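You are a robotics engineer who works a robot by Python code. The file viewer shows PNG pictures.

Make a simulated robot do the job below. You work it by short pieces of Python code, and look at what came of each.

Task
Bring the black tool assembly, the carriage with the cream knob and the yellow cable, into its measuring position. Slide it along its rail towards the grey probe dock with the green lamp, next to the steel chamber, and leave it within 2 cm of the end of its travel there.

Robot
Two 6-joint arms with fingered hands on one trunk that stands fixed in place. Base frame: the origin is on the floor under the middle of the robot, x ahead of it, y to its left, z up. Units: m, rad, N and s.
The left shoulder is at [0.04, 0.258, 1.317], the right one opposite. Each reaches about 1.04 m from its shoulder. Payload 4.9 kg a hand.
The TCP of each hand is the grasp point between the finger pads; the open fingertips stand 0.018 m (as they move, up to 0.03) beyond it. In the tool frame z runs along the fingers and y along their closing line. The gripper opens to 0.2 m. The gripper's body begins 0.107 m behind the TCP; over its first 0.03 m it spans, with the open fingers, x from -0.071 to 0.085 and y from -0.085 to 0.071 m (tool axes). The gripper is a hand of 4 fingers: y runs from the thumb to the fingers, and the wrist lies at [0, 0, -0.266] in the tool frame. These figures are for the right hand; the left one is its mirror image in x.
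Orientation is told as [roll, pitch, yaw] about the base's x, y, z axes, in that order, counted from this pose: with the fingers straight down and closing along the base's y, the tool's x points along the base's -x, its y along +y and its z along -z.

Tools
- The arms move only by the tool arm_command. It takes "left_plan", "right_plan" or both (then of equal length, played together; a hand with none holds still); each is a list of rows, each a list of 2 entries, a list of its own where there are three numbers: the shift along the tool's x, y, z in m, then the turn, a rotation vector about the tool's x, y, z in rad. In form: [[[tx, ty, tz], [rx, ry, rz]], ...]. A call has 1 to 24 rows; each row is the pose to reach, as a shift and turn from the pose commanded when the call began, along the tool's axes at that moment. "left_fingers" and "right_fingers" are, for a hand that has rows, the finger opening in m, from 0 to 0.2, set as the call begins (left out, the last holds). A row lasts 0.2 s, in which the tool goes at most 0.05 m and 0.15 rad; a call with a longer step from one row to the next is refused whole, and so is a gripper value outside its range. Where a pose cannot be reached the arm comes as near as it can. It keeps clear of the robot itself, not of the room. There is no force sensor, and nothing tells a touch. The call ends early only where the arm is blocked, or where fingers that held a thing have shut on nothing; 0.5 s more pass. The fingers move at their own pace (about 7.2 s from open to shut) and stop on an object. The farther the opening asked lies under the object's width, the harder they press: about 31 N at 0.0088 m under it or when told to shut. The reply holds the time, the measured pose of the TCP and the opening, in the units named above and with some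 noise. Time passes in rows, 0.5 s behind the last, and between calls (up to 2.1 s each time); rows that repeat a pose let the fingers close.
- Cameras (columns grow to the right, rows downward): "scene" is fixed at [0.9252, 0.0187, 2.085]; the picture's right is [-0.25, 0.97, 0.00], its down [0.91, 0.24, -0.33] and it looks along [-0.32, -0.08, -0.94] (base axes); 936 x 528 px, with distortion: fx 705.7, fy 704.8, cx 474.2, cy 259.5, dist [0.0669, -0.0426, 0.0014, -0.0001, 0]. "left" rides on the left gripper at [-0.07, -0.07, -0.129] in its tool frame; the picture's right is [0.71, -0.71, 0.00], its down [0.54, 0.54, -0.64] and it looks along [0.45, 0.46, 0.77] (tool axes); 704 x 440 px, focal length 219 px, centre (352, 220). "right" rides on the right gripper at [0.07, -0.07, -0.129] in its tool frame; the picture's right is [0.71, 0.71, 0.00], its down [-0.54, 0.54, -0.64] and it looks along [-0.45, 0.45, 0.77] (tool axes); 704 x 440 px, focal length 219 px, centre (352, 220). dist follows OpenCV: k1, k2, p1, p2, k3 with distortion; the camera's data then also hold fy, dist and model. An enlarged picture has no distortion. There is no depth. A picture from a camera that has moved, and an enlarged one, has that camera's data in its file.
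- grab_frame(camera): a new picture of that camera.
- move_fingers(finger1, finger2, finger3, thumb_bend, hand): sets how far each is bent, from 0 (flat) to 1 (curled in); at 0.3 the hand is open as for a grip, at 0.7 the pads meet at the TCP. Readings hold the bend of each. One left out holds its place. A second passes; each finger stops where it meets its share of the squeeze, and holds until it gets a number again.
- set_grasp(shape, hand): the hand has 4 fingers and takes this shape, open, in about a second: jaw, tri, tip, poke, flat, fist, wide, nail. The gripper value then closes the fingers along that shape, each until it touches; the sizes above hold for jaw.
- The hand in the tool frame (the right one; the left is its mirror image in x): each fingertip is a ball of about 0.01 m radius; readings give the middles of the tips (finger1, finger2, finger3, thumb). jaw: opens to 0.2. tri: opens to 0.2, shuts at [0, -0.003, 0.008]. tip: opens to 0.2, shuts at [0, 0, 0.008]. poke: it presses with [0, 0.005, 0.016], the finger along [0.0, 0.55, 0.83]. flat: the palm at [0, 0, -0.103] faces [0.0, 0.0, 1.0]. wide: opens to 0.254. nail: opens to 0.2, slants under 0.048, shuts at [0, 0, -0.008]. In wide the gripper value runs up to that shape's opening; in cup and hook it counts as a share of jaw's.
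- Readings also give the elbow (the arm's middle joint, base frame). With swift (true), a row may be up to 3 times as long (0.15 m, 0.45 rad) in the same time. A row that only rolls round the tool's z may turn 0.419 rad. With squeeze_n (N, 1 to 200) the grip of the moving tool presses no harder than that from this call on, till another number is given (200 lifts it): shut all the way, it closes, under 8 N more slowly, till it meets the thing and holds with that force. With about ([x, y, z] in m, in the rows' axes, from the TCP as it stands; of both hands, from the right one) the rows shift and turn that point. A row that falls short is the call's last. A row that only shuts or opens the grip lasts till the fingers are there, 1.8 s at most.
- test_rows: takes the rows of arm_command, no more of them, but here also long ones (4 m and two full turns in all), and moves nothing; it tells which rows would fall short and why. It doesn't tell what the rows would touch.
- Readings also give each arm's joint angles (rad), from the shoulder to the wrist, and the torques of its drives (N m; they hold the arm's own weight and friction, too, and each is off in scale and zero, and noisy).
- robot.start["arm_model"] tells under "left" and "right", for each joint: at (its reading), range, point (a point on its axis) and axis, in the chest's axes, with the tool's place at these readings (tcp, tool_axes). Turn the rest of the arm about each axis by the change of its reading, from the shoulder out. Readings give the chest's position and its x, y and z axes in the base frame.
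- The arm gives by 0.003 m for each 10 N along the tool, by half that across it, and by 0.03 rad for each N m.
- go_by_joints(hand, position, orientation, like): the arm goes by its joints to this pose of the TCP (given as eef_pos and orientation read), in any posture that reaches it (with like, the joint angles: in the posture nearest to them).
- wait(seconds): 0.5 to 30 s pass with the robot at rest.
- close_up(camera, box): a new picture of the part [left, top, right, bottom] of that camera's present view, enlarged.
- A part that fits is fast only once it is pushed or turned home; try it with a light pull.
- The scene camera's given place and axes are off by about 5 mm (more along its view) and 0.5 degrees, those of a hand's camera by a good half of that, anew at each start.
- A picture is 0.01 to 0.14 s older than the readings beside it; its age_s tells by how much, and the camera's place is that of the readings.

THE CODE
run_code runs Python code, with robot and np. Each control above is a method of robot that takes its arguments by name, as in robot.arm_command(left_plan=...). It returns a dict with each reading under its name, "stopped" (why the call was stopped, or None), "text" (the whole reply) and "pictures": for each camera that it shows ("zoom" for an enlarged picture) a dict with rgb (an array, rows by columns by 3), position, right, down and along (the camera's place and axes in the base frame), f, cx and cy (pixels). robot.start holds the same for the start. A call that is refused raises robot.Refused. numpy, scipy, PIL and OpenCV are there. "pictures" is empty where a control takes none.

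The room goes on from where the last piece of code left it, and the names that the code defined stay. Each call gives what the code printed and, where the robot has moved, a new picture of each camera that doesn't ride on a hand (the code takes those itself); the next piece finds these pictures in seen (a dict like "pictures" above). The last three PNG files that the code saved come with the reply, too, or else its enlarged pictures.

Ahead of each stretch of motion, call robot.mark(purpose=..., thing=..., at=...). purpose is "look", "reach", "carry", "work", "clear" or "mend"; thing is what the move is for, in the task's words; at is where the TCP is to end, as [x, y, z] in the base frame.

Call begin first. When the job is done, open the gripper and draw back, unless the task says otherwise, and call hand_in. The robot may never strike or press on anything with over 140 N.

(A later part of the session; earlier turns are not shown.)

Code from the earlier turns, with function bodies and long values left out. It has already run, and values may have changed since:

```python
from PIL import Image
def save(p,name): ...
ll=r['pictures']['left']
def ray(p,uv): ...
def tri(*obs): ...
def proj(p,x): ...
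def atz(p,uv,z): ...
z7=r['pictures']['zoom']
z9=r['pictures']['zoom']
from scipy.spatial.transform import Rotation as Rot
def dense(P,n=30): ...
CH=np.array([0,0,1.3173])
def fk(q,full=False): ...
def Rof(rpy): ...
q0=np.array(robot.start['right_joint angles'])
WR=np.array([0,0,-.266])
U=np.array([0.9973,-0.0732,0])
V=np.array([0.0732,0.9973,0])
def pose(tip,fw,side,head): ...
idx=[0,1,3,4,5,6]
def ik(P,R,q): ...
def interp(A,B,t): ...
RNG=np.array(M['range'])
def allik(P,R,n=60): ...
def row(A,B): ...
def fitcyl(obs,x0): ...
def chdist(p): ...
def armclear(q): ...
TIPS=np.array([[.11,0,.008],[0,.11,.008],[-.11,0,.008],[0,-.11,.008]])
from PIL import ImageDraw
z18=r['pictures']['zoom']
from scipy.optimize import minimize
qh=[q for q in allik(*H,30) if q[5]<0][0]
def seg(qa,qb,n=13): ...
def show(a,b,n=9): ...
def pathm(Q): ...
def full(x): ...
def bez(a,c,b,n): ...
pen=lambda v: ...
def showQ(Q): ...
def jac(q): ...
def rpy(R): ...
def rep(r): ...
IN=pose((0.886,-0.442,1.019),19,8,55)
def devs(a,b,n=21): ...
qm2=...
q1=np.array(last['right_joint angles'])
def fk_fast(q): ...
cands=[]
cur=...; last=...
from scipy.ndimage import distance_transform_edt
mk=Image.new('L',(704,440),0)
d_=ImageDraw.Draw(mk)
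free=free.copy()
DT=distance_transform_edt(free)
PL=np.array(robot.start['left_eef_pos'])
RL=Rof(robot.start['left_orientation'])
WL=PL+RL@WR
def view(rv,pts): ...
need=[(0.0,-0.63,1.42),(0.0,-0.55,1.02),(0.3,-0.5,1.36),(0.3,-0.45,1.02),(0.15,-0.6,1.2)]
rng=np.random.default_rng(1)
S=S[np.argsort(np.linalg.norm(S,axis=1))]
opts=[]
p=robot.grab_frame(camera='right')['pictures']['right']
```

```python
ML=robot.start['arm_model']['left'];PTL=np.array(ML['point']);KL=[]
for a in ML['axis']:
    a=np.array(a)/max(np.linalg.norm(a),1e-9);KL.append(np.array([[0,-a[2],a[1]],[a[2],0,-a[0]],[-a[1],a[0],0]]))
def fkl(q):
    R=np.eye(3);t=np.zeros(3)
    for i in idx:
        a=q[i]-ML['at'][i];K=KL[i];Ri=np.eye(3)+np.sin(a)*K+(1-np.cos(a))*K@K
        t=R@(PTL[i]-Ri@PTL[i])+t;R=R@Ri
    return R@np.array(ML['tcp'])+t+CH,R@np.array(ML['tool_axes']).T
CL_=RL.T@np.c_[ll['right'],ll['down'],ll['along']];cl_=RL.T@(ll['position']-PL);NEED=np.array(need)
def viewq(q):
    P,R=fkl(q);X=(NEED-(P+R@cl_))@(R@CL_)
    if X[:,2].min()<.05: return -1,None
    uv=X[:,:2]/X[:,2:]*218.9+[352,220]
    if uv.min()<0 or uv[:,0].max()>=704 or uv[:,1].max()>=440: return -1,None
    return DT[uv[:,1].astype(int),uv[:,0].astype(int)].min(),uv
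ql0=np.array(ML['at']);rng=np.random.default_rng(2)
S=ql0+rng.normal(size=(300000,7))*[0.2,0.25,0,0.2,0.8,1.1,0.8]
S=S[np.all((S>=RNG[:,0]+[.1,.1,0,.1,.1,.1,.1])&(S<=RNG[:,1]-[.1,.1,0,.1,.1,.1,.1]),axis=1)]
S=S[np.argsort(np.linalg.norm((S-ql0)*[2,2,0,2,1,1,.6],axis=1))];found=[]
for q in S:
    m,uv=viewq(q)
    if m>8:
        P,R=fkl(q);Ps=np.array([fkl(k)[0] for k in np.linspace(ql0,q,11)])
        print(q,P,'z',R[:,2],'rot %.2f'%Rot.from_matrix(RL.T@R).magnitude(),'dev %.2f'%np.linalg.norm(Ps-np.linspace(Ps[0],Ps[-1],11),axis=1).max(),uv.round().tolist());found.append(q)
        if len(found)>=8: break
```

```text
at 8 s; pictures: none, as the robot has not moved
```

```python
print(len(S))
S=np.tile(ql0,(150000,1));S[:,4:]=rng.uniform(RNG[4:,0]+.1,RNG[4:,1]-.1,(150000,3));S[:,[0,1,3]]+=rng.normal(size=(150000,3))*0.15
S=S[np.all((S>=RNG[:,0]+[.1,.1,0,.1,.1,.1,.1])&(S<=RNG[:,1]-[.1,.1,0,.1,.1,.1,.1]),axis=1)]
S=S[np.argsort(np.linalg.norm((S-ql0)*[2,2,0,2,1,1,.6],axis=1))];found=[];print(len(S))
for q in S:
    m,uv=viewq(q)
    if m>6:
        P,R=fkl(q);Ps=np.array([fkl(k)[0] for k in np.linspace(ql0,q,11)])
        print(q,P,'z',R[:,2],'rot %.2f'%Rot.from_matrix(RL.T@R).magnitude(),'dev %.2f'%np.linalg.norm(Ps-np.linspace(Ps[0],Ps[-1],11),axis=1).max(),uv.round().tolist());found.append(q)
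        if len(found)>=12: break
```

```text
63928
104068
[-0.027  2.389  0.     2.302  0.881  0.586 -1.493] [0.52  0.128 1.327] z [ 0.478 -0.829 -0.291] rot 1.77 dev 0.15 [[395.0, 311.0], [304.0, 295.0], [393.0, 253.0], [302.0, 236.0], [351.0, 270.0]]
[-0.086  2.277  0.     2.194  0.544  0.538 -1.156] [0.554 0.174 1.3  ] z [ 0.494 -0.795 -0.351] rot 1.80 dev 0.16 [[389.0, 326.0], [303.0, 302.0], [393.0, 270.0], [309.0, 245.0], [351.0, 282.0]]
[-0.103  2.325  0.     2.35   0.716  0.722 -1.175] [0.464 0.1   1.291] z [ 0.299 -0.917 -0.266] rot 1.93 dev 0.17 [[344.0, 269.0], [256.0, 233.0], [363.0, 216.0], [273.0, 170.0], [314.0, 221.0]]
[ 0.032  2.365  0.     2.243  0.37   0.771 -0.555] [0.482 0.134 1.332] z [ 0.307 -0.866 -0.396] rot 2.01 dev 0.20 [[316.0, 277.0], [239.0, 223.0], [345.0, 227.0], [269.0, 166.0], [298.0, 223.0]]
[0.09  2.391 0.    2.153 0.716 1.638 2.823] [0.395 0.132 1.571] z [-0.055 -0.943  0.328] rot 2.08 dev 0.24 [[453.0, 172.0], [461.0, 265.0], [387.0, 207.0], [398.0, 289.0], [421.0, 229.0]]
[ 0.234  2.415  0.     2.321  0.578  0.755 -0.889] [0.451 0.106 1.413] z [ 0.363 -0.887 -0.285] rot 1.85 dev 0.19 [[344.0, 270.0], [255.0, 242.0], [350.0, 210.0], [257.0, 176.0], [307.0, 224.0]]
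[-0.053  2.438  0.     2.245  0.302  0.764 -0.514] [0.478 0.139 1.274] z [ 0.256 -0.814 -0.521] rot 1.96 dev 0.20 [[333.0, 293.0], [267.0, 231.0], [368.0, 248.0], [303.0, 181.0], [322.0, 237.0]]
[-0.071  2.459  0.     2.248  0.17   0.763 -0.174] [0.468 0.149 1.246] z [ 0.218 -0.764 -0.608] rot 2.12 dev 0.21 [[302.0, 301.0], [252.0, 223.0], [350.0, 265.0], [303.0, 184.0], [305.0, 243.0]]
[0.129 2.253 0.    2.169 0.484 1.497 2.891] [0.377 0.134 1.521] z [-0.096 -0.981  0.167] rot 2.00 dev 0.25 [[444.0, 118.0], [458.0, 215.0], [377.0, 163.0], [396.0, 245.0], [416.0, 183.0]]
[-0.119  2.256  0.     2.094  0.494  0.65  -1.218] [0.577 0.198 1.317] z [ 0.491 -0.816 -0.306] rot 1.79 dev 0.17 [[390.0, 320.0], [306.0, 302.0], [390.0, 267.0], [307.0, 247.0], [350.0, 280.0]]
[-0.065  2.452  0.     2.308  0.255  1.086  0.377] [0.383 0.102 1.279] z [-0.044 -0.9   -0.434] rot 2.71 dev 0.23 [[229.0, 178.0], [238.0, 54.0], [306.0, 189.0], [333.0, 76.0], [279.0, 131.0]]
[ 0.001  2.298  0.     2.285  0.04   0.675 -0.132] [0.469 0.151 1.264] z [ 0.28  -0.789 -0.546] rot 2.07 dev 0.21 [[313.0, 299.0], [252.0, 230.0], [355.0, 257.0], [297.0, 183.0], [308.0, 242.0]]
at 8 s; pictures: none, as the robot has not moved
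```

```python
q=np.array([-0.03,2.36,0,2.28,0.85,0.70,-1.3]);print(viewq(q))
P,R=fkl(q);R=Rot.from_matrix(R).as_matrix()
Ps=np.array([fkl(k)[0] for k in np.linspace(ql0,q,11)]);print(P,np.linalg.norm(Ps-np.linspace(Ps[0],Ps[-1],11),axis=1).max(),Ps[:,2].min())
if viewq(q)[0]>5:
    robot.mark(purpose='look',thing='steel chamber (room for the right elbow)',at=list(map(float,P)))
    try:
        r=robot.go_by_joints(hand='left',position=list(map(float,P)),orientation=rpy(R),like=list(map(float,q)))
        print(r['stopped'],r['left_joint angles'],r['left_eef_pos'])
        l2=robot.grab_frame(camera='left')['pictures']['left'];save(l2,'c1.png')
        u,v=proj(l2,(0.15,-0.58,1.25));print(u,v)
        l3=robot.close_up(camera='left',box=[int(u-100),int(v-75),int(u+100),int(v+75)])['pictures']['zoom'];save(l3,'c2.png')
    except robot.Refused as e: print('refused',e)
```

```text
(np.float64(0.0), array([[341.057, 292.914],
       [249.691, 271.73 ],
       [347.18 , 237.509],
       [254.119, 209.31 ],
       [303.061, 250.187]]))
[0.513 0.122 1.35 ] 0.15946752565958075 1.1941848600415632
at 8 s; pictures: none, as the robot has not moved
```

```python
best=None
for _ in range(4000):
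    q=np.array([-0.03,2.38,0,2.25,0.85,0.58,-1.45])+rng.uniform(-1,1,7)*[.05,.05,0,.07,.15,.12,.2]
    m,uv=viewq(q)
    if best is None or m>best[0]: best=(m,q,uv)
print(best);q=best[1]
P,R=fkl(q);R=Rot.from_matrix(R).as_matrix()
Ps=np.array([fkl(k)[0] for k in np.linspace(ql0,q,11)]);print(P,np.linalg.norm(Ps-np.linspace(Ps[0],Ps[-1],11),axis=1).max(),Ps[:,2].min())
robot.mark(purpose='look',thing='steel chamber (room for the right elbow)',at=list(map(float,P)))
try:
    r=robot.go_by_joints(hand='left',position=list(map(float,P)),orientation=rpy(R),like=list(map(float,q)))
    print(r['stopped'],r['left_joint angles'],r['left_eef_pos'])
    l2=robot.grab_frame(camera='left')['pictures']['left'];save(l2,'c1.png')
    u,v=proj(l2,(0.15,-0.58,1.25));print(u,v)
    l3=robot.close_up(camera='left',box=[int(u-100),int(v-75),int(u+100),int(v+75)])['pictures']['zoom'];save(l3,'c2.png')
except robot.Refused as e: print('refused',e)
```

```text
(np.float64(22.0), array([-0.046,  2.403,  0.   ,  2.302,  0.716,  0.665, -1.358]), array([[395.624, 291.671],
       [307.566, 269.739],
       [399.762, 234.795],
       [308.656, 210.995],
       [355.482, 248.669]]))
[0.496 0.118 1.309] 0.16695927165063965 1.1936922103466703
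None [-0.045, 2.4, 0.0, 2.302, 0.71, 0.665, -1.356] [0.497, 0.1192, 1.3087]
365.00314993687715 253.90961659052232
at 14 s; pictures: scene, c1.png, c2.png
```

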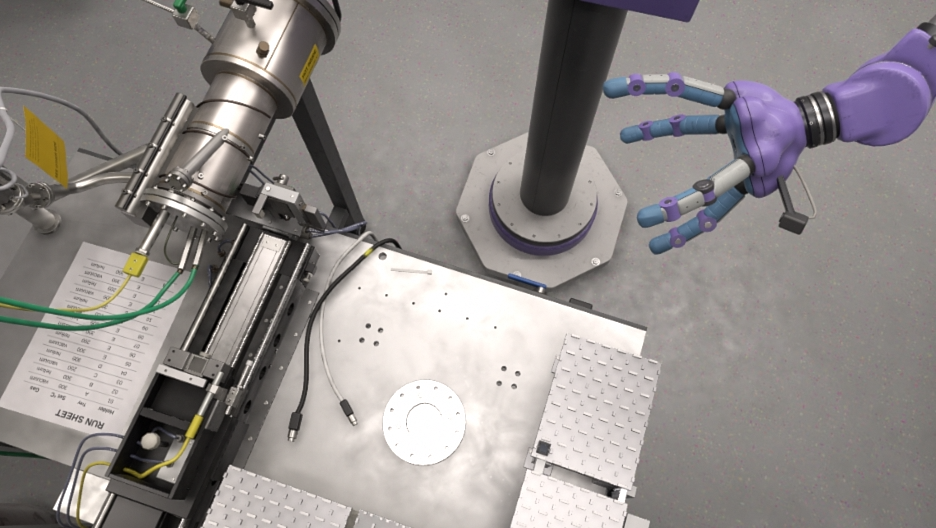

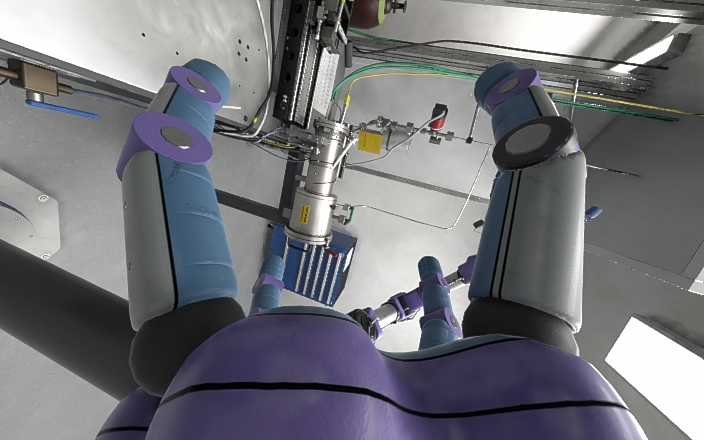

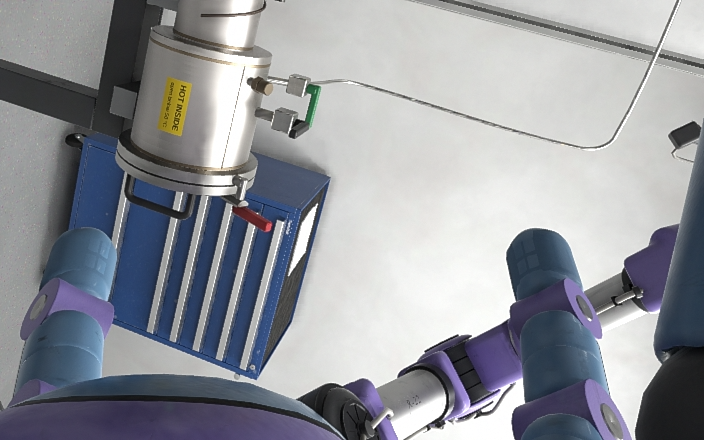

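```python
print({k:v for k,v in l3.items() if k!='rgb'})
zs=robot.close_up(camera='scene',box=[100,0,290,107])['pictures']['zoom'];save(zs,'c1.png')
l4=robot.close_up(camera='left',box=[305,185,425,260])['pictures']['zoom'];save(l4,'c2.png')
l5=robot.close_up(camera='left',box=[320,50,520,240])['pictures']['zoom'];Image.fromarray(l5['rgb']).resize((1408,880),Image.LANCZOS).save('c3.png')
def aty(p,uv,y):
    o,d=ray(p,uv);return (o+d*(y-o[1])/d[1]).round(3)
for n,uv in [('bend1',(346,81)),('mid',(470,117)),('bend2',(600,148)),('top',(678,2))]:
    print(n,[aty(l3,uv,y) for y in (-0.6,-0.7,-0.8,-0.9)])
print('red tip',aty(l3,(270,227),-0.52),'black handle',aty(l3,(307,128),-0.48))
```

```text
{'position': array([0.536, 0.272, 1.344]), 'right': array([ 0.221, -0.268,  0.938]), 'down': array([-0.932,  0.223,  0.284]), 'along': array([-0.285, -0.937, -0.201]), 'f': 642.1, 'cx': 313.9, 'cy': 123.2, 'age_s': 0.042}
bend1 [array([ 0.344, -0.6  ,  1.188]), array([ 0.322, -0.7  ,  1.17 ]), array([ 0.3  , -0.8  ,  1.152]), array([ 0.278, -0.9  ,  1.134])]
mid [array([ 0.343, -0.6  ,  1.365]), array([ 0.321, -0.7  ,  1.367]), array([ 0.299, -0.8  ,  1.37 ]), array([ 0.277, -0.9  ,  1.372])]
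bend2 [array([ 0.351, -0.6  ,  1.533]), array([ 0.33 , -0.7  ,  1.555]), array([ 0.309, -0.8  ,  1.577]), array([ 0.287, -0.9  ,  1.599])]
top [array([ 0.549, -0.6  ,  1.557]), array([ 0.55 , -0.7  ,  1.582]), array([ 0.552, -0.8  ,  1.606]), array([ 0.553, -0.9  ,  1.631])]
red tip [ 0.132 -0.52   1.147] black handle [ 0.299 -0.48   1.176]
at 14 s; pictures: c1.png, c2.png, c3.png
```

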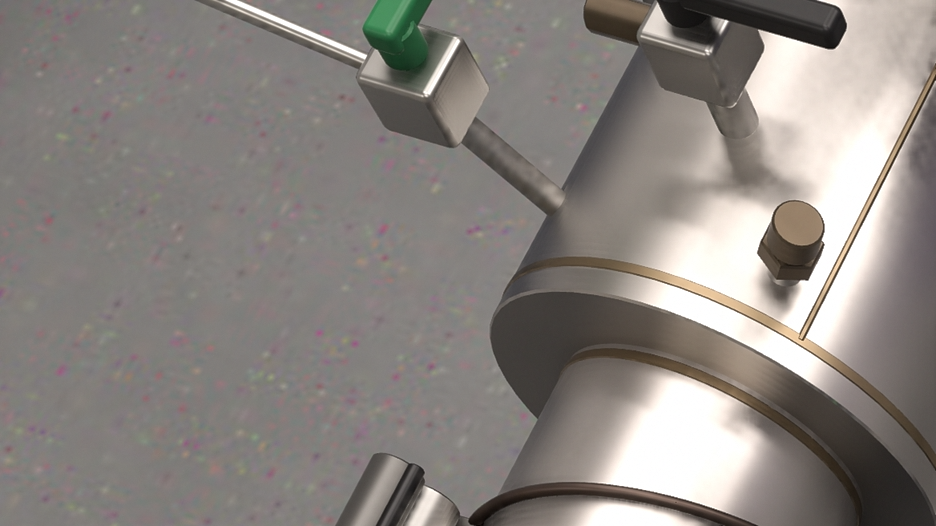

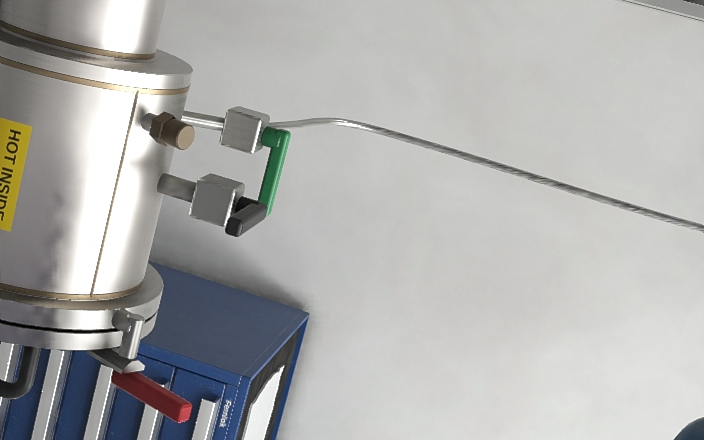

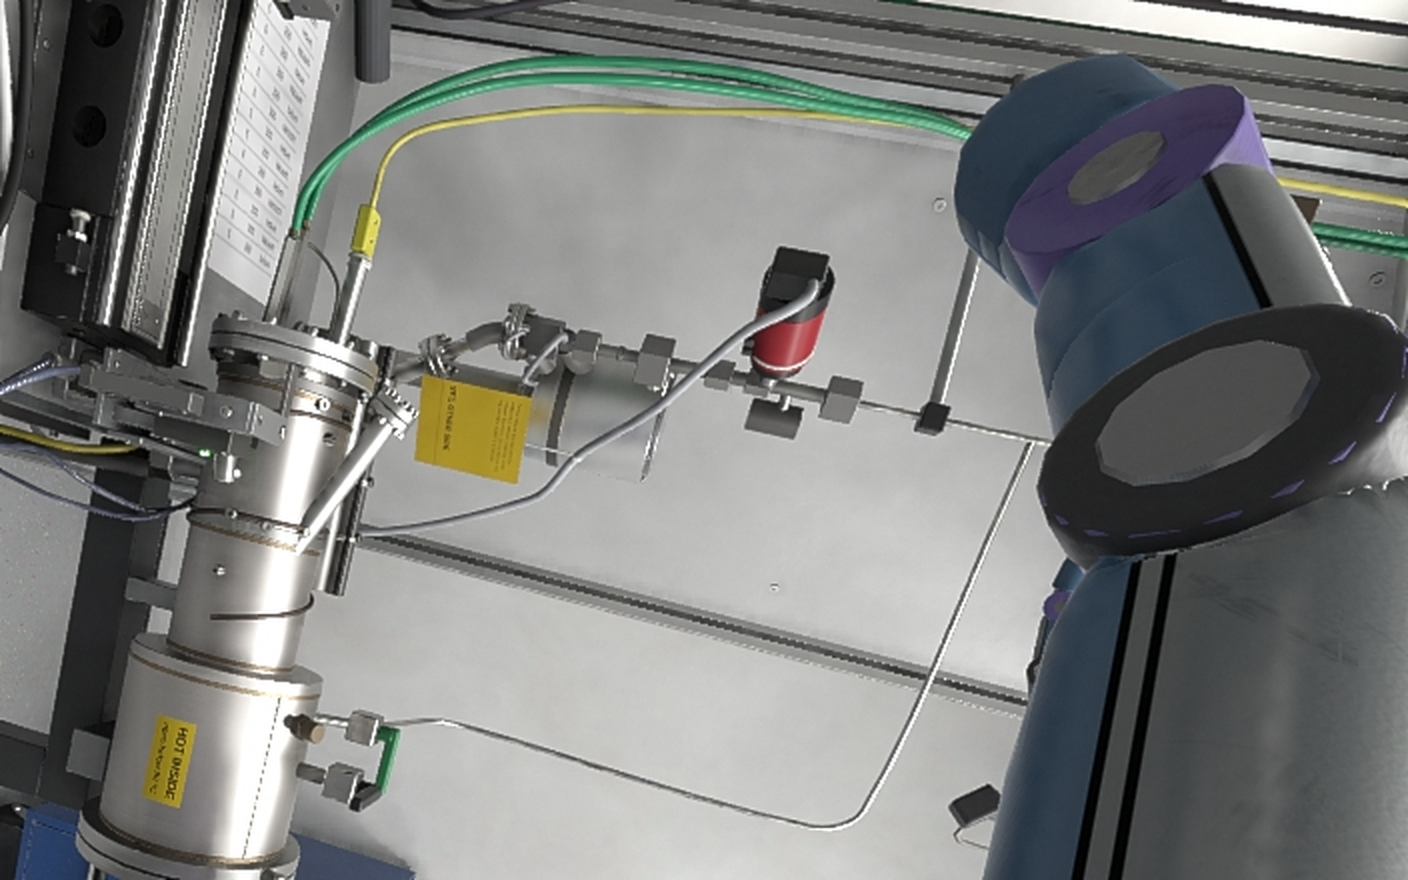

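```python
print('green valve',tri((zs,(423,88)),(l4,(244,130))),'black valve',tri((zs,(700,52)),(l4,(216,200))))
gl=dense([(360,58),(205,-2),(-400,-236)],200)
for uv in [(290,124),(310,122),(325,121),(335,121)]:
    print(uv,min((tri((zs,q),(l4,uv)) for q in gl),key=lambda t:t[1][0]))
print('stack base',atz(z18,(195,462),0.9),'stack flange',tri((z18,(178,378)),(l5,(258,166))))
print('stop screw',tri((z7,(573,485)),(l5,(40,108))))
def odev(f,a,b):
    Rs=[f(q)[1] for q in np.linspace(a,b,21)];rv=Rot.from_matrix(Rs[-1]@Rs[0].T).as_rotvec()
    return max(Rot.from_matrix(R@(Rot.from_rotvec(rv*t).as_matrix()@Rs[0]).T).magnitude() for R,t in zip(Rs,np.linspace(0,1,21)))
qa=np.array([0.538,1.997,0.0,2.121,-0.098,-0.209,1.864])
print('orientation dev: done',odev(fk,q0,qa),odev(fkl,ql0,best[1]),'refused',odev(fk,qa,qm2),[odev(fk,q1,c) for c in cands[:3]])
u,v=proj(l2,last['right_elbow']);print(u,v)
l6=robot.close_up(camera='left',box=[int(u-70),int(v-60),int(u+70),int(v+30)])['pictures']['zoom']
im=Image.fromarray(l6['rgb']);dr=ImageDraw.Draw(im);u,v=proj(l6,last['right_elbow']);s=l6['f']/((np.array(last['right_elbow'])-l6['position'])@l6['along'])
for rad in (0.003,0.06,0.09): dr.ellipse([u-s*rad,v-s*rad,u+s*rad,v+s*rad],outline='red')
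im.save('c1.png')
def fkn(q): P,R=fk(q);return P,Rot.from_matrix(R).as_matrix()
for qe in (cands[0],):
    Q=list(np.linspace(q1,qe,16))[1:]+list(np.linspace(qe,qh,8))[1:]
    print(robot.test_rows(right_plan=[row(cur,fkn(q)) for q in Q])['text'])
```

```text
green valve (array([ 0.309, -0.627,  1.116]), [0.0031, 0.0031]) black valve (array([ 0.281, -0.534,  1.131]), [0.0021, 0.0021])
(290, 124) (array([ 0.323, -0.63 ,  1.148]), [0.0025, 0.0025])
(310, 122) (array([ 0.332, -0.619,  1.164]), [0.0014, 0.0014])
(325, 121) (array([ 0.338, -0.612,  1.176]), [0.0005, 0.0005])
(335, 121) (array([ 0.337, -0.626,  1.18 ]), [0.0, 0.0])
stack base [ 0.639 -0.842  0.9  ] stack flange (array([ 0.674, -0.675,  1.16 ]), [0.0059, 0.0059])
stop screw (array([ 0.643, -0.348,  0.937]), [0.003, 0.003])
orientation dev: done 0.3905861866913369 3.049237164657653 refused 0.4737896612346444 [0.33264109439812095, 0.32722463025490245, 0.3201624427383505]
403.0026774871425 307.0171645529785
every row is in reach
right fingertips at the last pose, as now bent (base frame): [[0.825, -0.286, 1.109], [0.953, -0.267, 1.192], [0.982, -0.418, 1.183], [0.853, -0.438, 1.1]]
at 14 s; pictures: scene, c1.png
```

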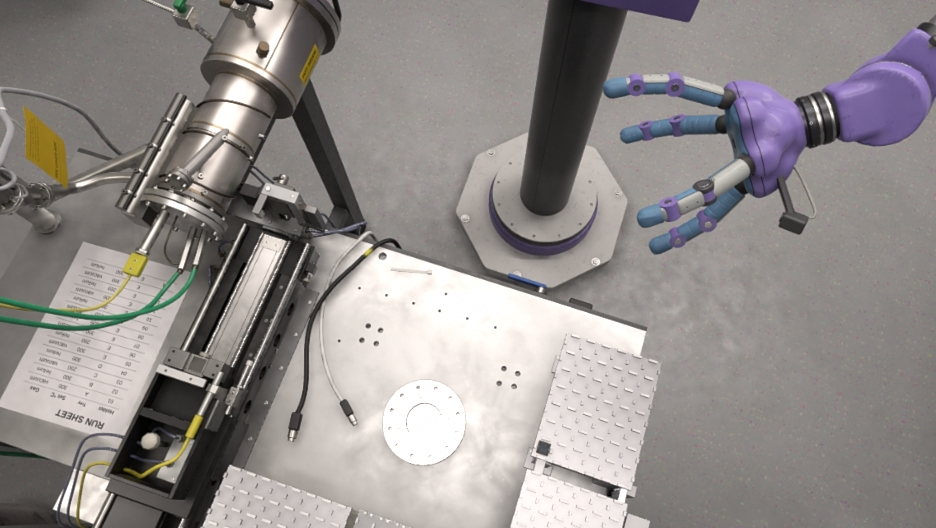

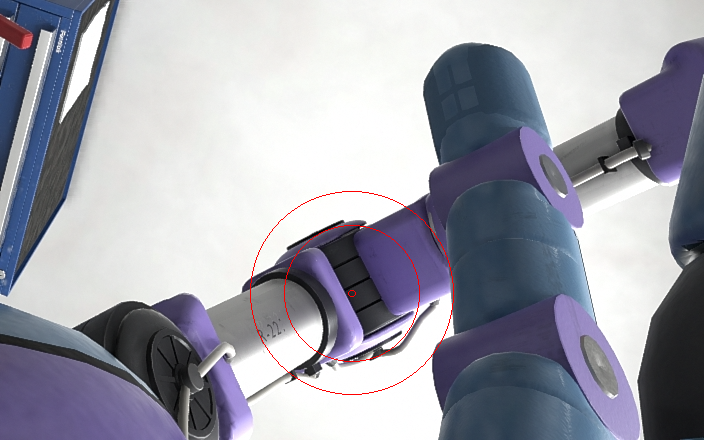

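```python
uu=np.array([0.309,-0.627,1.116])@U
def atu(p,uv,u):
    o,d=ray(p,uv);return (o+d*(u-o@U)/(d@U)).round(3)
print('line in valve plane',atu(zs,(360,58),uu),atu(zs,(205,-2),uu),atu(l4,(244,130),uu),atu(l4,(335,121),uu),atu(l3,(470,117),uu),atu(l3,(570,143),uu))
def t1(B): return robot.test_rows(right_plan=[row(cur,B)])['text'].split('\n')[0][-130:]
print('in pocket',t1(IN))
print('in table',t1(pose((0.8,-0.3,0.85),30,8,55)))
for q2,q1_ in [(1.3,1.3),(1.15,1.35),(1.0,1.45),(0.85,1.55),(0.7,1.65),(1.15,1.0),(1.15,1.7),(1.0,1.8),(1.15,2.1),(0.8,0.9)]:
    ok=None
    for q5 in (1.2,0.8,1.6,0.4,0.0,2.0):
        q=full([q1_,q2,1.85,q5,-2.75,0.3]);B=fkn(q);s=allik(*B,25)
        if s and all(k[1]<1.57 for k in s): ok=B;break
    print(q2,q1_,'elbow',fk_fast(q)[2][3],'tcp',B[0],t1(ok) if ok else 'no unique pose')
```

```text
line in valve plane [ 0.308 -0.643  1.13 ] [ 0.304 -0.696  1.138] [ 0.308 -0.641  1.111] [ 0.295 -0.816  1.145] [ 0.295 -0.818  1.37 ] [ 0.293 -0.847  1.54 ]
in pocket ow 1: joint 4 at its end (1 is at the shoulder); short by 0.376 m and 0.646 rad; another posture of the arm reaches the last pose)
in table ow 1: joint 2 at its end (1 is at the shoulder); short by 0.393 m and 0.489 rad; another posture of the arm reaches the last pose)
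1.3 1.3 elbow [ 0.145 -0.618  1.322] tcp [ 0.104 -0.774  1.67 ] ow 1: joint 5 at its end (1 is at the shoulder); short by 0.101 m and 0.401 rad; another posture of the arm reaches the last pose)
1.15 1.35 elbow [ 0.196 -0.599  1.316] tcp [ 0.161 -0.773  1.656] ow 1: joint 5 at its end (1 is at the shoulder); short by 0.059 m and 0.227 rad; another posture of the arm reaches the last pose)
1.0 1.45 elbow [ 0.244 -0.572  1.325] tcp [ 0.203 -0.761  1.657] ow 1: joint 5 at its end (1 is at the shoulder); short by 0.005 m and 0.017 rad; another posture of the arm reaches the last pose)
0.85 1.55 elbow [ 0.287 -0.538  1.345] tcp [ 0.152 -0.714  1.65 ] row 1: joint 5 at its end (1 is at the shoulder); short by 0.05 m and 0.209 rad; another posture of the arm reaches the last pose)
0.7 1.65 elbow [ 0.322 -0.498  1.373] tcp [ 0.493 -0.44   1.711] no unique pose
1.15 1.0 elbow [ 0.186 -0.599  1.262] tcp [ 0.27  -0.773  1.594] ow 1: joint 5 at its end (1 is at the shoulder); short by 0.049 m and 0.227 rad; another posture of the arm reaches the last pose)
1.15 1.7 elbow [ 0.187 -0.599  1.369] tcp [ 0.038 -0.773  1.677] ow 1: joint 5 at its end (1 is at the shoulder); short by 0.094 m and 0.297 rad; another posture of the arm reaches the last pose)
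1.0 1.8 elbow [ 0.229 -0.572  1.395] tcp [ 0.076 -0.761  1.693] ow 1: joint 5 at its end (1 is at the shoulder); short by 0.009 m and 0.035 rad; another posture of the arm reaches the last pose)
1.15 2.1 elbow [ 0.155 -0.599  1.423] tcp [-0.102 -0.773  1.648]  the arm can't take that pose from this posture; short by 0.677 m and 1.728 rad; another posture of the arm reaches the last pose)
0.8 0.9 elbow [ 0.264 -0.526  1.181] tcp [ 0.349 -0.708  1.5  ]  (row 1: joint 2 at its end (1 is at the shoulder); short by 0.19 m and 1.1 rad; another posture of the arm reaches the last pose)
at 14 s; pictures: scene
```

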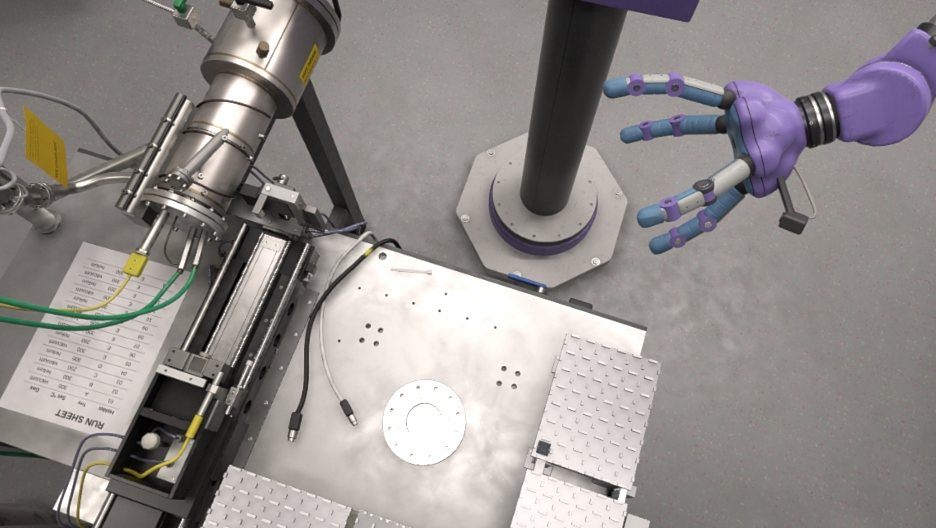

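```python
def atv(p,uv,v):
    o,d=ray(p,uv);return (o+d*(v-o@V)/(d@V)).round(3)
for uv in [(440,721),(600,765),(790,822),(868,800),(950,625),(1033,443),(880,408),(620,352)]: print(uv,atv(l5,(uv[0]/2,uv[1]/2),-0.792))
r5=robot.close_up(camera='right',box=[0,40,130,260])['pictures']['zoom']
rf=robot.grab_frame(camera='right')['pictures']['right']
line=[atv(l5,(u/2,v/2),-0.792) for u,v in np.linspace((868,800),(1033,443),12)]
stack=[atv(l5,(u/2,v/2),-0.792) for u,v in np.linspace((880,408),(1033,443),5)]
for p,n in ((r5,'c1.png'),(rf,'c2.png')):
    im=Image.fromarray(p['rgb']);dr=ImageDraw.Draw(im)
    for L,c in ((line,'red'),(stack,'cyan')):
        for x in L:
            if (x-p['position'])@p['along']>0.02:
                u,v=proj(p,x);dr.ellipse([u-2,v-2,u+2,v+2],fill=c)
    im.save(n)
```

```text
(440, 721) [ 0.296 -0.816  1.15 ]
(600, 765) [ 0.298 -0.816  1.331]
(790, 822) [ 0.295 -0.816  1.533]
(868, 800) [ 0.339 -0.819  1.596]
(950, 625) [ 0.523 -0.833  1.612]
(1033, 443) [ 0.699 -0.845  1.625]
(880, 408) [ 0.702 -0.846  1.487]
(620, 352) [ 0.706 -0.846  1.232]
at 14 s; pictures: c1.png, c2.png
```

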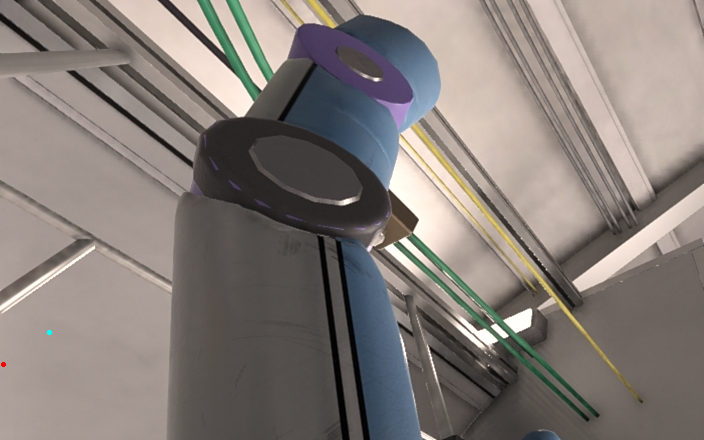

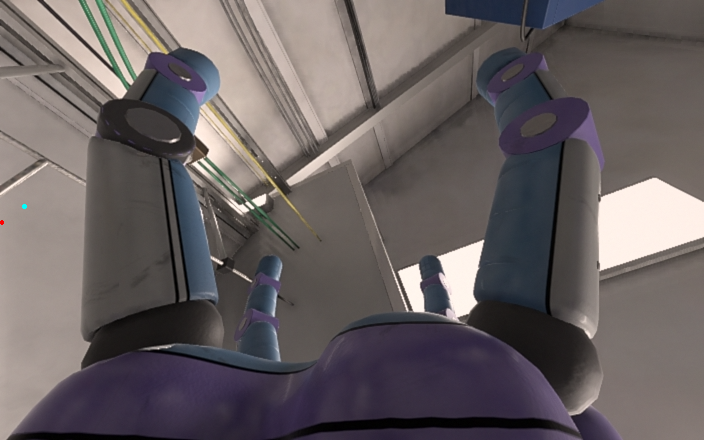

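```python
J=tri((l5,(516.5,221.5)),(r5,(92,241)));print('junction',J,J[0]@V)
gl=dense([(434,400),(516.5,221.5)],400)
for uv in [(70,256),(40,280),(3,307)]:
    t=min((tri((l5,q),(r5,uv)) for q in gl),key=lambda t:t[1][0]);print(uv,t,t[0]@V)
for v in (-0.62,-0.66,-0.70):
    print(v,[atv(l5,(uv[0]/2,uv[1]/2),v).tolist() for uv in [(440,721),(600,765),(790,822),(868,800),(950,625),(1033,443)]])
print('stack flange',tri((z18,(178,378)),(l5,(217,177))),tri((z18,(60,400)),(l5,(258,166))))
o,d=ray(l4,(335,121))
for y in (-0.62,-0.65,-0.68,-0.72,-0.76,-0.8): x=aty(l4,(335,121),y);print(x,proj(zs,x))
zs2=robot.close_up(camera='scene',box=[70,0,226,88])['pictures']['zoom'];save(zs2,'c1.png')
l7=robot.close_up(camera='left',box=[325,185,385,230])['pictures']['zoom'];Image.fromarray(l7['rgb']).crop((200,120,500,320)).resize((1200,800),Image.LANCZOS).save('c2.png')
```

```text
junction (array([ 0.681, -0.724,  1.595]), [0.0004, 0.0004]) -0.67248787
(70, 256) (array([ 0.667, -0.725,  1.594]), [0.0, 0.0]) -0.67388963
(40, 280) (array([ 0.655, -0.735,  1.596]), [0.0, 0.0]) -0.68465594
(3, 307) (array([ 0.639, -0.742,  1.597]), [0.0, 0.0]) -0.69280092
-0.62 [[0.334, -0.646, 1.18], [0.335, -0.646, 1.333], [0.333, -0.646, 1.503], [0.37, -0.649, 1.557], [0.525, -0.66, 1.57], [0.674, -0.671, 1.581]]
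-0.66 [[0.325, -0.686, 1.173], [0.327, -0.686, 1.332], [0.324, -0.686, 1.51], [0.362, -0.688, 1.566], [0.525, -0.7, 1.58], [0.679, -0.712, 1.592]]
-0.7 [[0.316, -0.725, 1.166], [0.318, -0.725, 1.332], [0.315, -0.725, 1.517], [0.355, -0.728, 1.575], [0.524, -0.74, 1.59], [0.685, -0.752, 1.602]]
stack flange (array([ 0.65 , -0.739,  1.075]), [0.006, 0.006]) (array([ 0.687, -0.733,  1.146]), [0.0007, 0.0007])
[ 0.339 -0.62   1.181] [326.351  45.26 ]
[ 0.332 -0.65   1.175] [254.644  20.684]
[ 0.325 -0.68   1.17 ] [182.889  -5.546]
[ 0.316 -0.72   1.163] [ 89.154 -38.314]
[ 0.308 -0.76   1.155] [ -2.241 -65.822]
[ 0.299 -0.8    1.148] [-91.781 -97.172]
at 14 s; pictures: c1.png, c2.png
```

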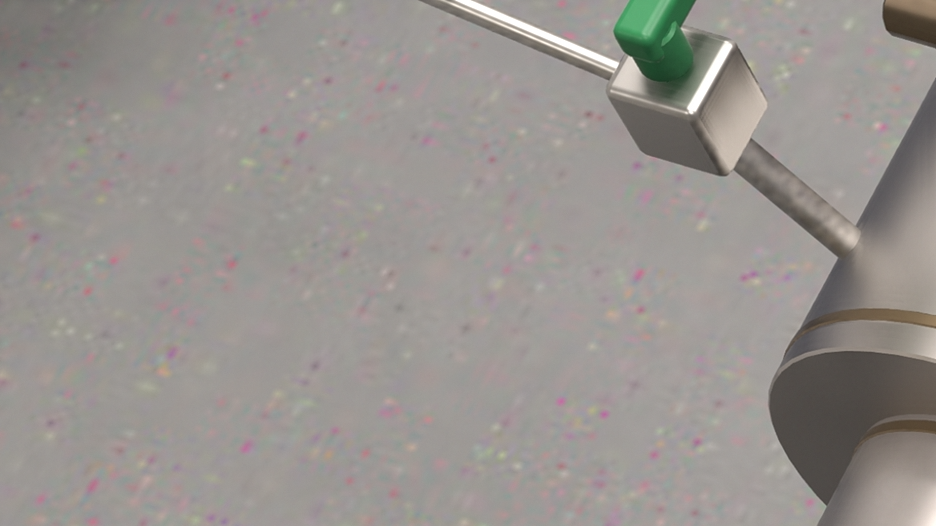

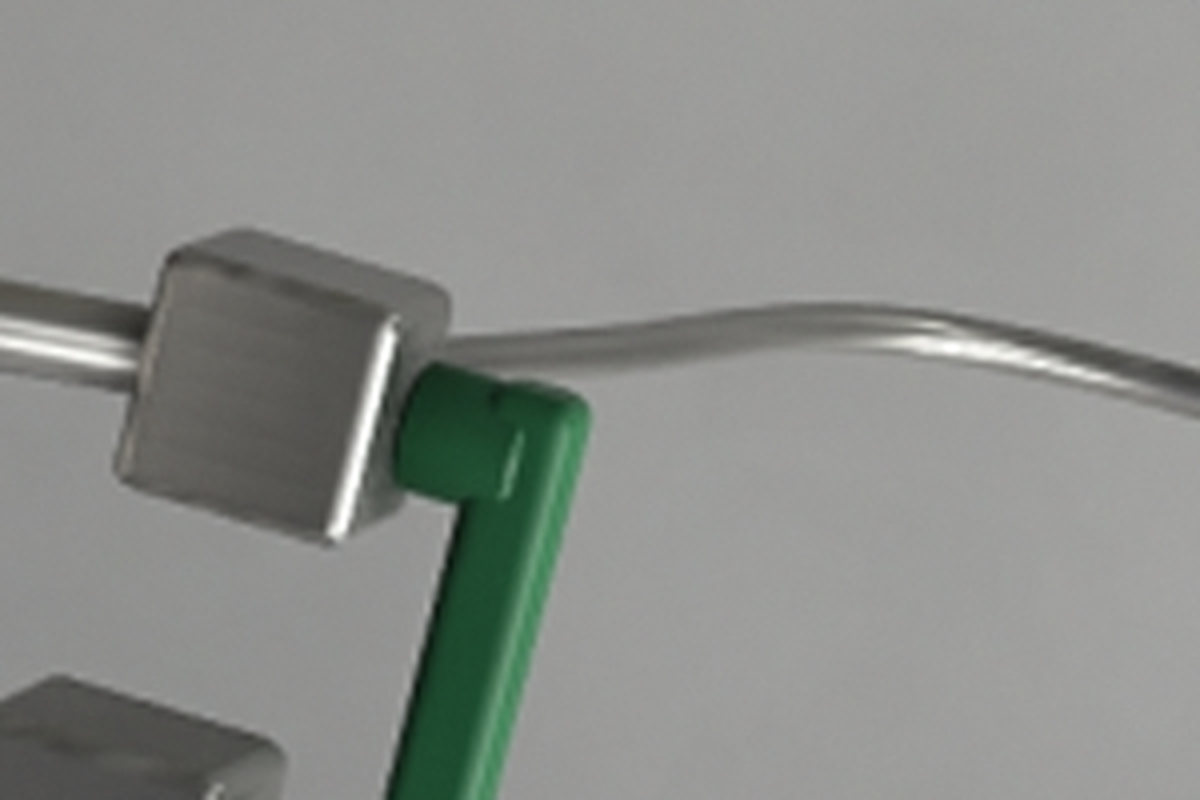

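```python
gh=dense(np.array([(298,230),(305,190),(340,145),(400,100),(480,70),(580,58),(700,65),(820,90),(960,130)])/2,40)
HO=[]
for p,uv in [(z9,(440,433)),(z9,(330,476)),(z9,(180,485)),(z9,(0,448)),(rf,(105,3))]:
    t=min((tri((l5,q),(p,uv)) for q in gh),key=lambda t:t[1][0]);print('hose',t);HO.append(t[0])
yh=dense(np.array([(374,205),(385,155),(430,127),(560,110),(780,113),(930,125)])/2,40)
for p,uv in [(z9,(100,463)),(rf,(127,3))]:
    t=min((tri((l5,q),(p,uv)) for q in yh),key=lambda t:t[1][0]);print('yellow',t);HO.append(t[0])
OBH=np.vstack([[[0.578,-0.529,1.135],[0.78,-0.507,1.10]],np.linspace([0.80,-0.52,1.14],[0.86,-0.56,1.3],4),np.linspace([0.85,-0.58,1.35],[0.85,-0.62,1.8],7),np.linspace([0.68,-0.70,1.2],[0.68,-0.72,1.9],10),np.linspace([0.33,-0.72,1.58],[0.68,-0.72,1.6],6)])
OBS=np.vstack([np.linspace([0.28,-0.54,1.172],[0.285,-0.475,1.172],5),np.linspace([0.32,-0.63,1.155],[0.25,-0.63,1.155],3),[[0.19,-0.524,1.125],[0.125,-0.52,1.155]]])
def cub(a,b,c,d,n): 
    t=np.linspace(0,1,n)[:,None];return (1-t)**3*a+3*t*(1-t)**2*b+3*t*t*(1-t)*c+t**3*d
def pm(Q):
    F=[fk_fast(q) for q in Q];Ps=np.array([f[0] for f in F])
    cl=np.array([np.linalg.norm(np.vstack([np.linspace(f[2][1],f[2][3],10),np.linspace(f[2][3],f[2][5],10)])[:,None]-OBS[None],axis=2).min() for f in F])
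    ch=np.array([np.linalg.norm((f[0]+TIPS@f[1].T)[:,None]-OBH[None],axis=2).min() for f in F])
    rot=sum(np.linalg.norm(F[i][1]-F[i+1][1])/1.414 for i in range(len(F)-1))
    return np.linalg.norm(np.diff(Ps,axis=0),axis=1).sum(),rot,cl,ch
def cost(x):
    Q=cub(q1,full(x[:6]),full(x[6:]),qh,19);l,rot,cl,ch=pm(Q)
    return l+0.1*rot+0.05*np.linalg.norm(np.diff(Q,axis=0),axis=1).sum()+2000*pen(0.158-cl)+600*pen(0.09-ch)+100*pen(-2.6-Q[:,5])+100*pen(Q[:,3]-2.3)
s=minimize(cost,[1.5,1.4,2.0,1.6,-1.5,0.4,1.8,0.5,1.7,1.5,-2.7,0.2],method='L-BFGS-B',options=dict(maxiter=60,maxfun=1200));print(s.fun,s.x)
QQ=cub(q1,full(s.x[:6]),full(s.x[6:]),qh,600)
print(pm(QQ[::30]))
for q in QQ[::40]: P,R,pts=fk_fast(q);print(q,P,pts[3])
```

```text
hose (array([ 0.786, -0.388,  1.271]), [0.0, 0.0])
hose (array([ 0.78 , -0.552,  1.032]), [0.0, 0.0])
hose (array([ 0.796, -0.656,  0.976]), [0.0, 0.0])
hose (array([ 0.838, -0.528,  1.302]), [0.0, 0.0])
hose (array([ 0.887, -0.676,  1.475]), [0.0252, 0.0252])
yellow (array([ 0.799, -0.682,  1.006]), [0.0, 0.0])
yellow (array([ 0.881, -0.651,  1.468]), [0.0425, 0.0425])
1.109772127706427 [ 1.231  1.026  2.131  1.826 -1.382 -0.187  2.048  0.743  1.371  2.78  -3.407  0.768]
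(np.float64(0.6195437724217276), np.float64(1.2143143241190721), array([0.283, 0.259, 0.232, 0.206, 0.184, 0.167, 0.158, 0.158, 0.165, 0.157, 0.158, 0.164, 0.17 , 0.174, 0.178, 0.18 , 0.181, 0.18 , 0.178, 0.177]), array([0.22 , 0.217, 0.214, 0.212, 0.211, 0.209, 0.208, 0.205, 0.202, 0.196, 0.188, 0.181, 0.178, 0.178, 0.15 , 0.122, 0.104, 0.113, 0.111, 0.088]))
[ 0.675  2.037  0.     2.051  1.347 -0.503  0.648] [ 0.552 -0.432  1.689] [-0.039 -0.592  1.469]
[ 0.789  1.844  0.     2.056  1.448 -0.693  0.503] [ 0.541 -0.444  1.686] [-0.008 -0.617  1.411]
[ 0.907  1.668  0.     2.041  1.557 -0.905  0.4  ] [ 0.533 -0.453  1.684] [ 0.032 -0.63   1.365]
[ 1.025  1.509  0.     2.006  1.665 -1.131  0.329] [ 0.526 -0.458  1.682] [ 0.077 -0.631  1.333]
[ 1.14   1.364  0.     1.955  1.769 -1.362  0.286] [ 0.522 -0.46   1.68 ] [ 0.123 -0.623  1.315]
[ 1.248  1.231  0.     1.889  1.862 -1.59   0.261] [ 0.52  -0.461  1.679] [ 0.168 -0.61   1.309]
[ 1.347  1.109  0.     1.809  1.937 -1.806  0.249] [ 0.524 -0.462  1.678] [ 0.21  -0.592  1.312]
[ 1.432  0.995  0.     1.718  1.99  -2.002  0.242] [ 0.535 -0.465  1.676] [ 0.246 -0.571  1.322]
[ 1.501  0.889  0.     1.617  2.013 -2.169  0.232] [ 0.556 -0.467  1.672] [ 0.277 -0.548  1.333]
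[ 1.549  0.788  0.     1.509  2.002 -2.298  0.213] [ 0.588 -0.467  1.661] [ 0.304 -0.523  1.344]
[ 1.574  0.691  0.     1.394  1.95  -2.382  0.178] [ 0.631 -0.461  1.639] [ 0.327 -0.496  1.351]
[ 1.572  0.596  0.     1.276  1.851 -2.412  0.12 ] [ 0.684 -0.45   1.6  ] [ 0.349 -0.467  1.35 ]
[ 1.54   0.501  0.     1.155  1.699 -2.379  0.03 ] [ 0.744 -0.431  1.537] [ 0.368 -0.437  1.34 ]
[ 1.474  0.404  0.     1.034  1.489 -2.275 -0.097] [ 0.806 -0.405  1.444] [ 0.385 -0.405  1.317]
[ 1.371  0.303  0.     0.914  1.214 -2.091 -0.269] [ 0.862 -0.378  1.315] [ 0.396 -0.369  1.279]
at 14 s; pictures: none, as the robot has not moved
```

```python
def resample(Q,dp=0.046,dr=0.13,dq=0.16,off=0.0):
    F=[fk_fast(q) for q in Q]
    c=np.r_[0,np.cumsum([max(np.linalg.norm(F[i+1][0]-F[i][0])/dp,np.linalg.norm(F[i+1][1]-F[i][1])/1.414/dr,np.abs((Q[i+1]-Q[i])*[1.4,1.4,0,1.2,1,1,1]).max()/dq) for i in range(len(Q)-1)])]
    n=int(np.ceil(c[-1]));qs=[np.array([np.interp(t,c,Q[:,j]) for j in range(7)]) for t in np.linspace(0,c[-1],n+1)[1:]]
    out=[]
    for q in qs:
        P,R=fkn(q);out.append((P+np.array([0,-off,0])*np.exp(-((q[1]-np.pi/2)/0.3)**2),R))
    return qs,out
def variant(amp):
    Q=QQ.copy();x=(Q[:,1]-1.72)/0.2;w=np.exp(-x**2);w=w*np.clip((q1[1]-Q[:,1])/0.15,0,1)
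    Q[:,0]+=amp*w;return Q
for amp in (0,0.1,0.2,0.3):
    for off in (-0.001,0,0.0015,0.003):
        qs,B=resample(variant(amp),off=off)
        k=[i for i,q in enumerate(qs) if q[1]<0.45][0]
        rows=B[:23] if k>22 else B[:k+1]
        print(amp,off,len(B),k,robot.test_rows(right_plan=[row(cur,b) for b in rows+[B[-1]]])['text'].split('\n')[0][:200])
```

```text
0 -0.001 26 17 right hand would fall short: row 11, 12, 13, 14, 15, 16, 17, 18, 19 (row 11: joint 4 at its end (1 is at the shoulder); short by 0.004 m and 0.017 rad; another posture of the arm reaches the last pose
0 0 26 17 every row is in reach
0 0.0015 26 17 every row is in reach
0 0.003 26 17 every row is in reach
0.1 -0.001 26 17 right hand would fall short: row 12, 13, 14, 15, 16, 17, 18, 19 (row 12: joint 4 at its end (1 is at the shoulder); short by 0.034 m and 0.087 rad; another posture of the arm reaches the last pose)
0.1 0 26 17 every row is in reach
0.1 0.0015 26 17 every row is in reach
0.1 0.003 26 17 every row is in reach
0.2 -0.001 27 18 every row is in reach
0.2 0 27 18 every row is in reach
0.2 0.0015 27 18 every row is in reach
0.2 0.003 27 18 every row is in reach
0.3 -0.001 29 20 every row is in reach
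0.3 0 29 20 every row is in reach
0.3 0.0015 29 20 every row is in reach
0.3 0.003 29 20 every row is in reach
at 14 s; pictures: scene
```

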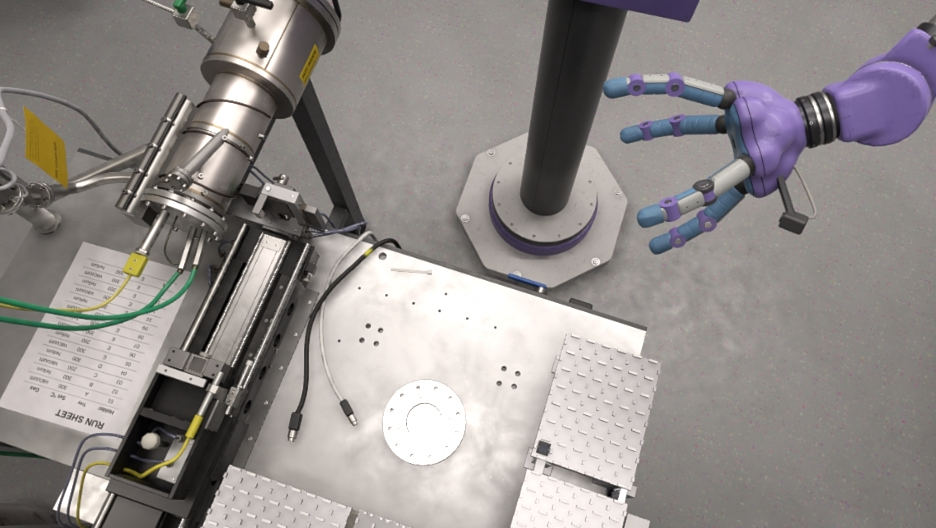

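```python
qs,B=resample(variant(0.2),off=0.001,dq=0.14)
k=[i for i,q in enumerate(qs) if q[1]<1.2][0]+1;print(len(B),k,qs[k-1])
def go(poses):
    global cur,last
    r=robot.arm_command(right_plan=[row(cur,b) for b in poses]);cur=poses[-1];last=r;rep(r)
    print('  aim',cur[0].round(4).tolist(),np.round(rpy(cur[1]),3));return r
robot.mark(purpose='reach',thing='black tool assembly (carriage)',at=list(map(float,IN[0])))
r=go(B[:k])
p=robot.close_up(camera='left',box=[290,190,450,320])['pictures']['zoom'];Image.fromarray(p['rgb']).rotate(90,expand=True).save('c1.png')
```

```text
29 11 [ 1.326  1.135  0.     1.828  1.922 -1.759  0.251]
stopped None t 17.3
  eef_pos [0.5222, -0.4594, 1.6777]
  orientation [1.475, -0.481, -1.252]
  finger_gap 0.1999
  bend [0.3, 0.3, 0.3, 0.3]
  fingertips [[0.1091, 0.0, 0.0066], [0.0, 0.1098, 0.0074], [-0.1085, -0.0001, 0.0076], [-0.0001, -0.1104, 0.0071]]
  joint angles [0.738, 2.018, 0.0, 1.829, 2.388, -0.803, -0.26]
  joint torques [6.38, 11.17, -0.13, -7.47, 0.06, 1.72, 0.12]
  elbow [-0.0439, -0.5938, 1.4583]
  thumb at [0.5349, -0.5092, 1.5797]
  aim [0.5225, -0.4619, 1.6781] [ 1.48  -0.48  -1.254]
at 17 s; pictures: scene, c1.png
```

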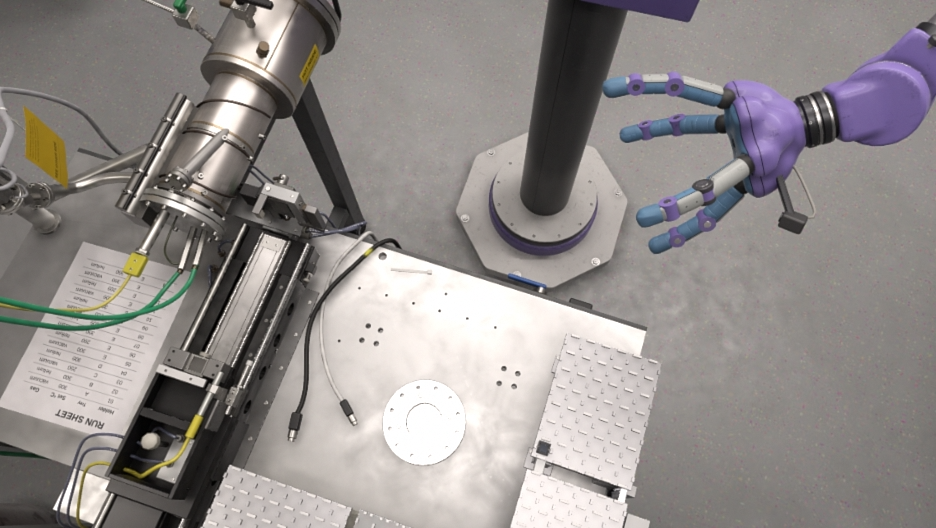

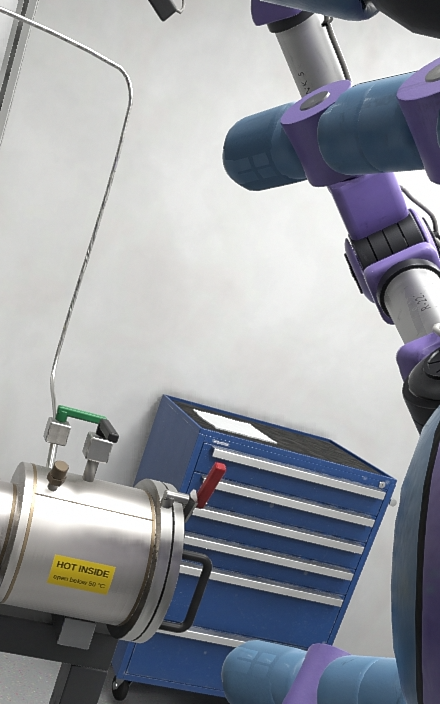

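```python
print(robot.test_rows(right_plan=[row(cur,b) for b in B[k:]])['text'].split('\n')[0])
print(robot.test_rows(right_plan=[[[0,0,0],[0,0,0]]])['text']);print((cur[0]+TIPS@cur[1].T))
q1=np.array(last['right_joint angles']);print(fk(q1)[0],ik(*cur,q1))
for qq in ([1.25,1.38,1.83,2.2,-1.55,0.0],[1.2,1.38,1.8,2.3,-1.6,0.0],[1.3,1.38,1.83,2.1,-1.6,0.1]):
    q=full(qq);P,R,pts=fk_fast(q);l,rot,cl,ch=pm(np.linspace(q1,q,21))
    print(q,'tcp',P,'z',R[:,2],'elbow',pts[3],'wrist',pts[5],'len %.2f dev %.3f cl %.3f ch %.3f'%(l,devs(q1,q).max(),cl.min(),ch.min()))
    for s_ in allik(*fkn(q),30): print('    ',s_)
```

```text
right hand would fall short: row 3, 4, 5, 6, 7, 8, 9, 10, 11, 12, 13, 14, 15, 16, 17, 18 (row 3: joint 4 at its end (1 is at the shoulder); short by 0.01 m and 0.035 rad; another posture of the arm reaches the last pose)
every row is in reach
right fingertips at the last pose, as now bent (base frame): [[0.5, -0.368, 1.627], [0.524, -0.409, 1.775], [0.56, -0.552, 1.728], [0.536, -0.511, 1.58]]
[[ 0.5   -0.367  1.627]
 [ 0.524 -0.409  1.775]
 [ 0.561 -0.552  1.728]
 [ 0.536 -0.511  1.58 ]]
[ 0.522 -0.46   1.678] (array([ 0.741,  2.006,  0.   ,  1.828,  2.379, -0.805, -0.258]), np.float64(8.28678976350682e-10))
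[ 1.25  1.38  0.    1.83  2.2  -1.55  0.  ] tcp [ 0.471 -0.448  1.683] z [ 0.911  0.405 -0.077] elbow [ 0.118 -0.625  1.326] wrist [ 0.229 -0.556  1.703] len 0.06 dev 0.016 cl 0.172 ch 0.205
     [ 0.981  1.763  0.     1.829 -1.344  1.132  2.241]
     [ 1.251  1.379  0.     1.829 -1.854  1.551  2.23 ]
     [ 1.25  1.38  0.    1.83  2.2  -1.55  0.  ]
     [ 0.981  1.762  0.     1.83   2.412 -1.132 -0.283]
[ 1.2   1.38  0.    1.8   2.3  -1.6   0.  ] tcp [ 0.482 -0.444  1.652] z [ 0.872  0.463 -0.16 ] elbow [ 0.118 -0.625  1.322] wrist [ 0.251 -0.567  1.694] len 0.06 dev 0.016 cl 0.169 ch 0.205
     [ 0.921  1.763  0.     1.799 -1.27   1.193  2.173]
     [ 1.2   1.38  0.    1.8   2.3  -1.6   0.  ]
     [ 0.922  1.762  0.     1.8    2.525 -1.194 -0.312]
     [ 1.201  1.379  0.     1.799 -1.794  1.602  2.189]
[ 1.3   1.38  0.    1.83  2.1  -1.6   0.1 ] tcp [ 0.463 -0.478  1.699] z [ 0.955  0.291 -0.05 ] elbow [ 0.117 -0.625  1.33 ] wrist [ 0.209 -0.556  1.712] len 0.07 dev 0.016 cl 0.175 ch 0.188
     [ 1.031  1.763  0.     1.829 -1.498  1.163  2.363]
     [ 1.301  1.379  0.     1.829 -1.994  1.601  2.289]
     [ 1.032  1.762  0.     1.83   2.277 -1.164 -0.142]
     [ 1.3   1.38  0.    1.83  2.1  -1.6   0.1 ]
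at 17 s; pictures: scene
```

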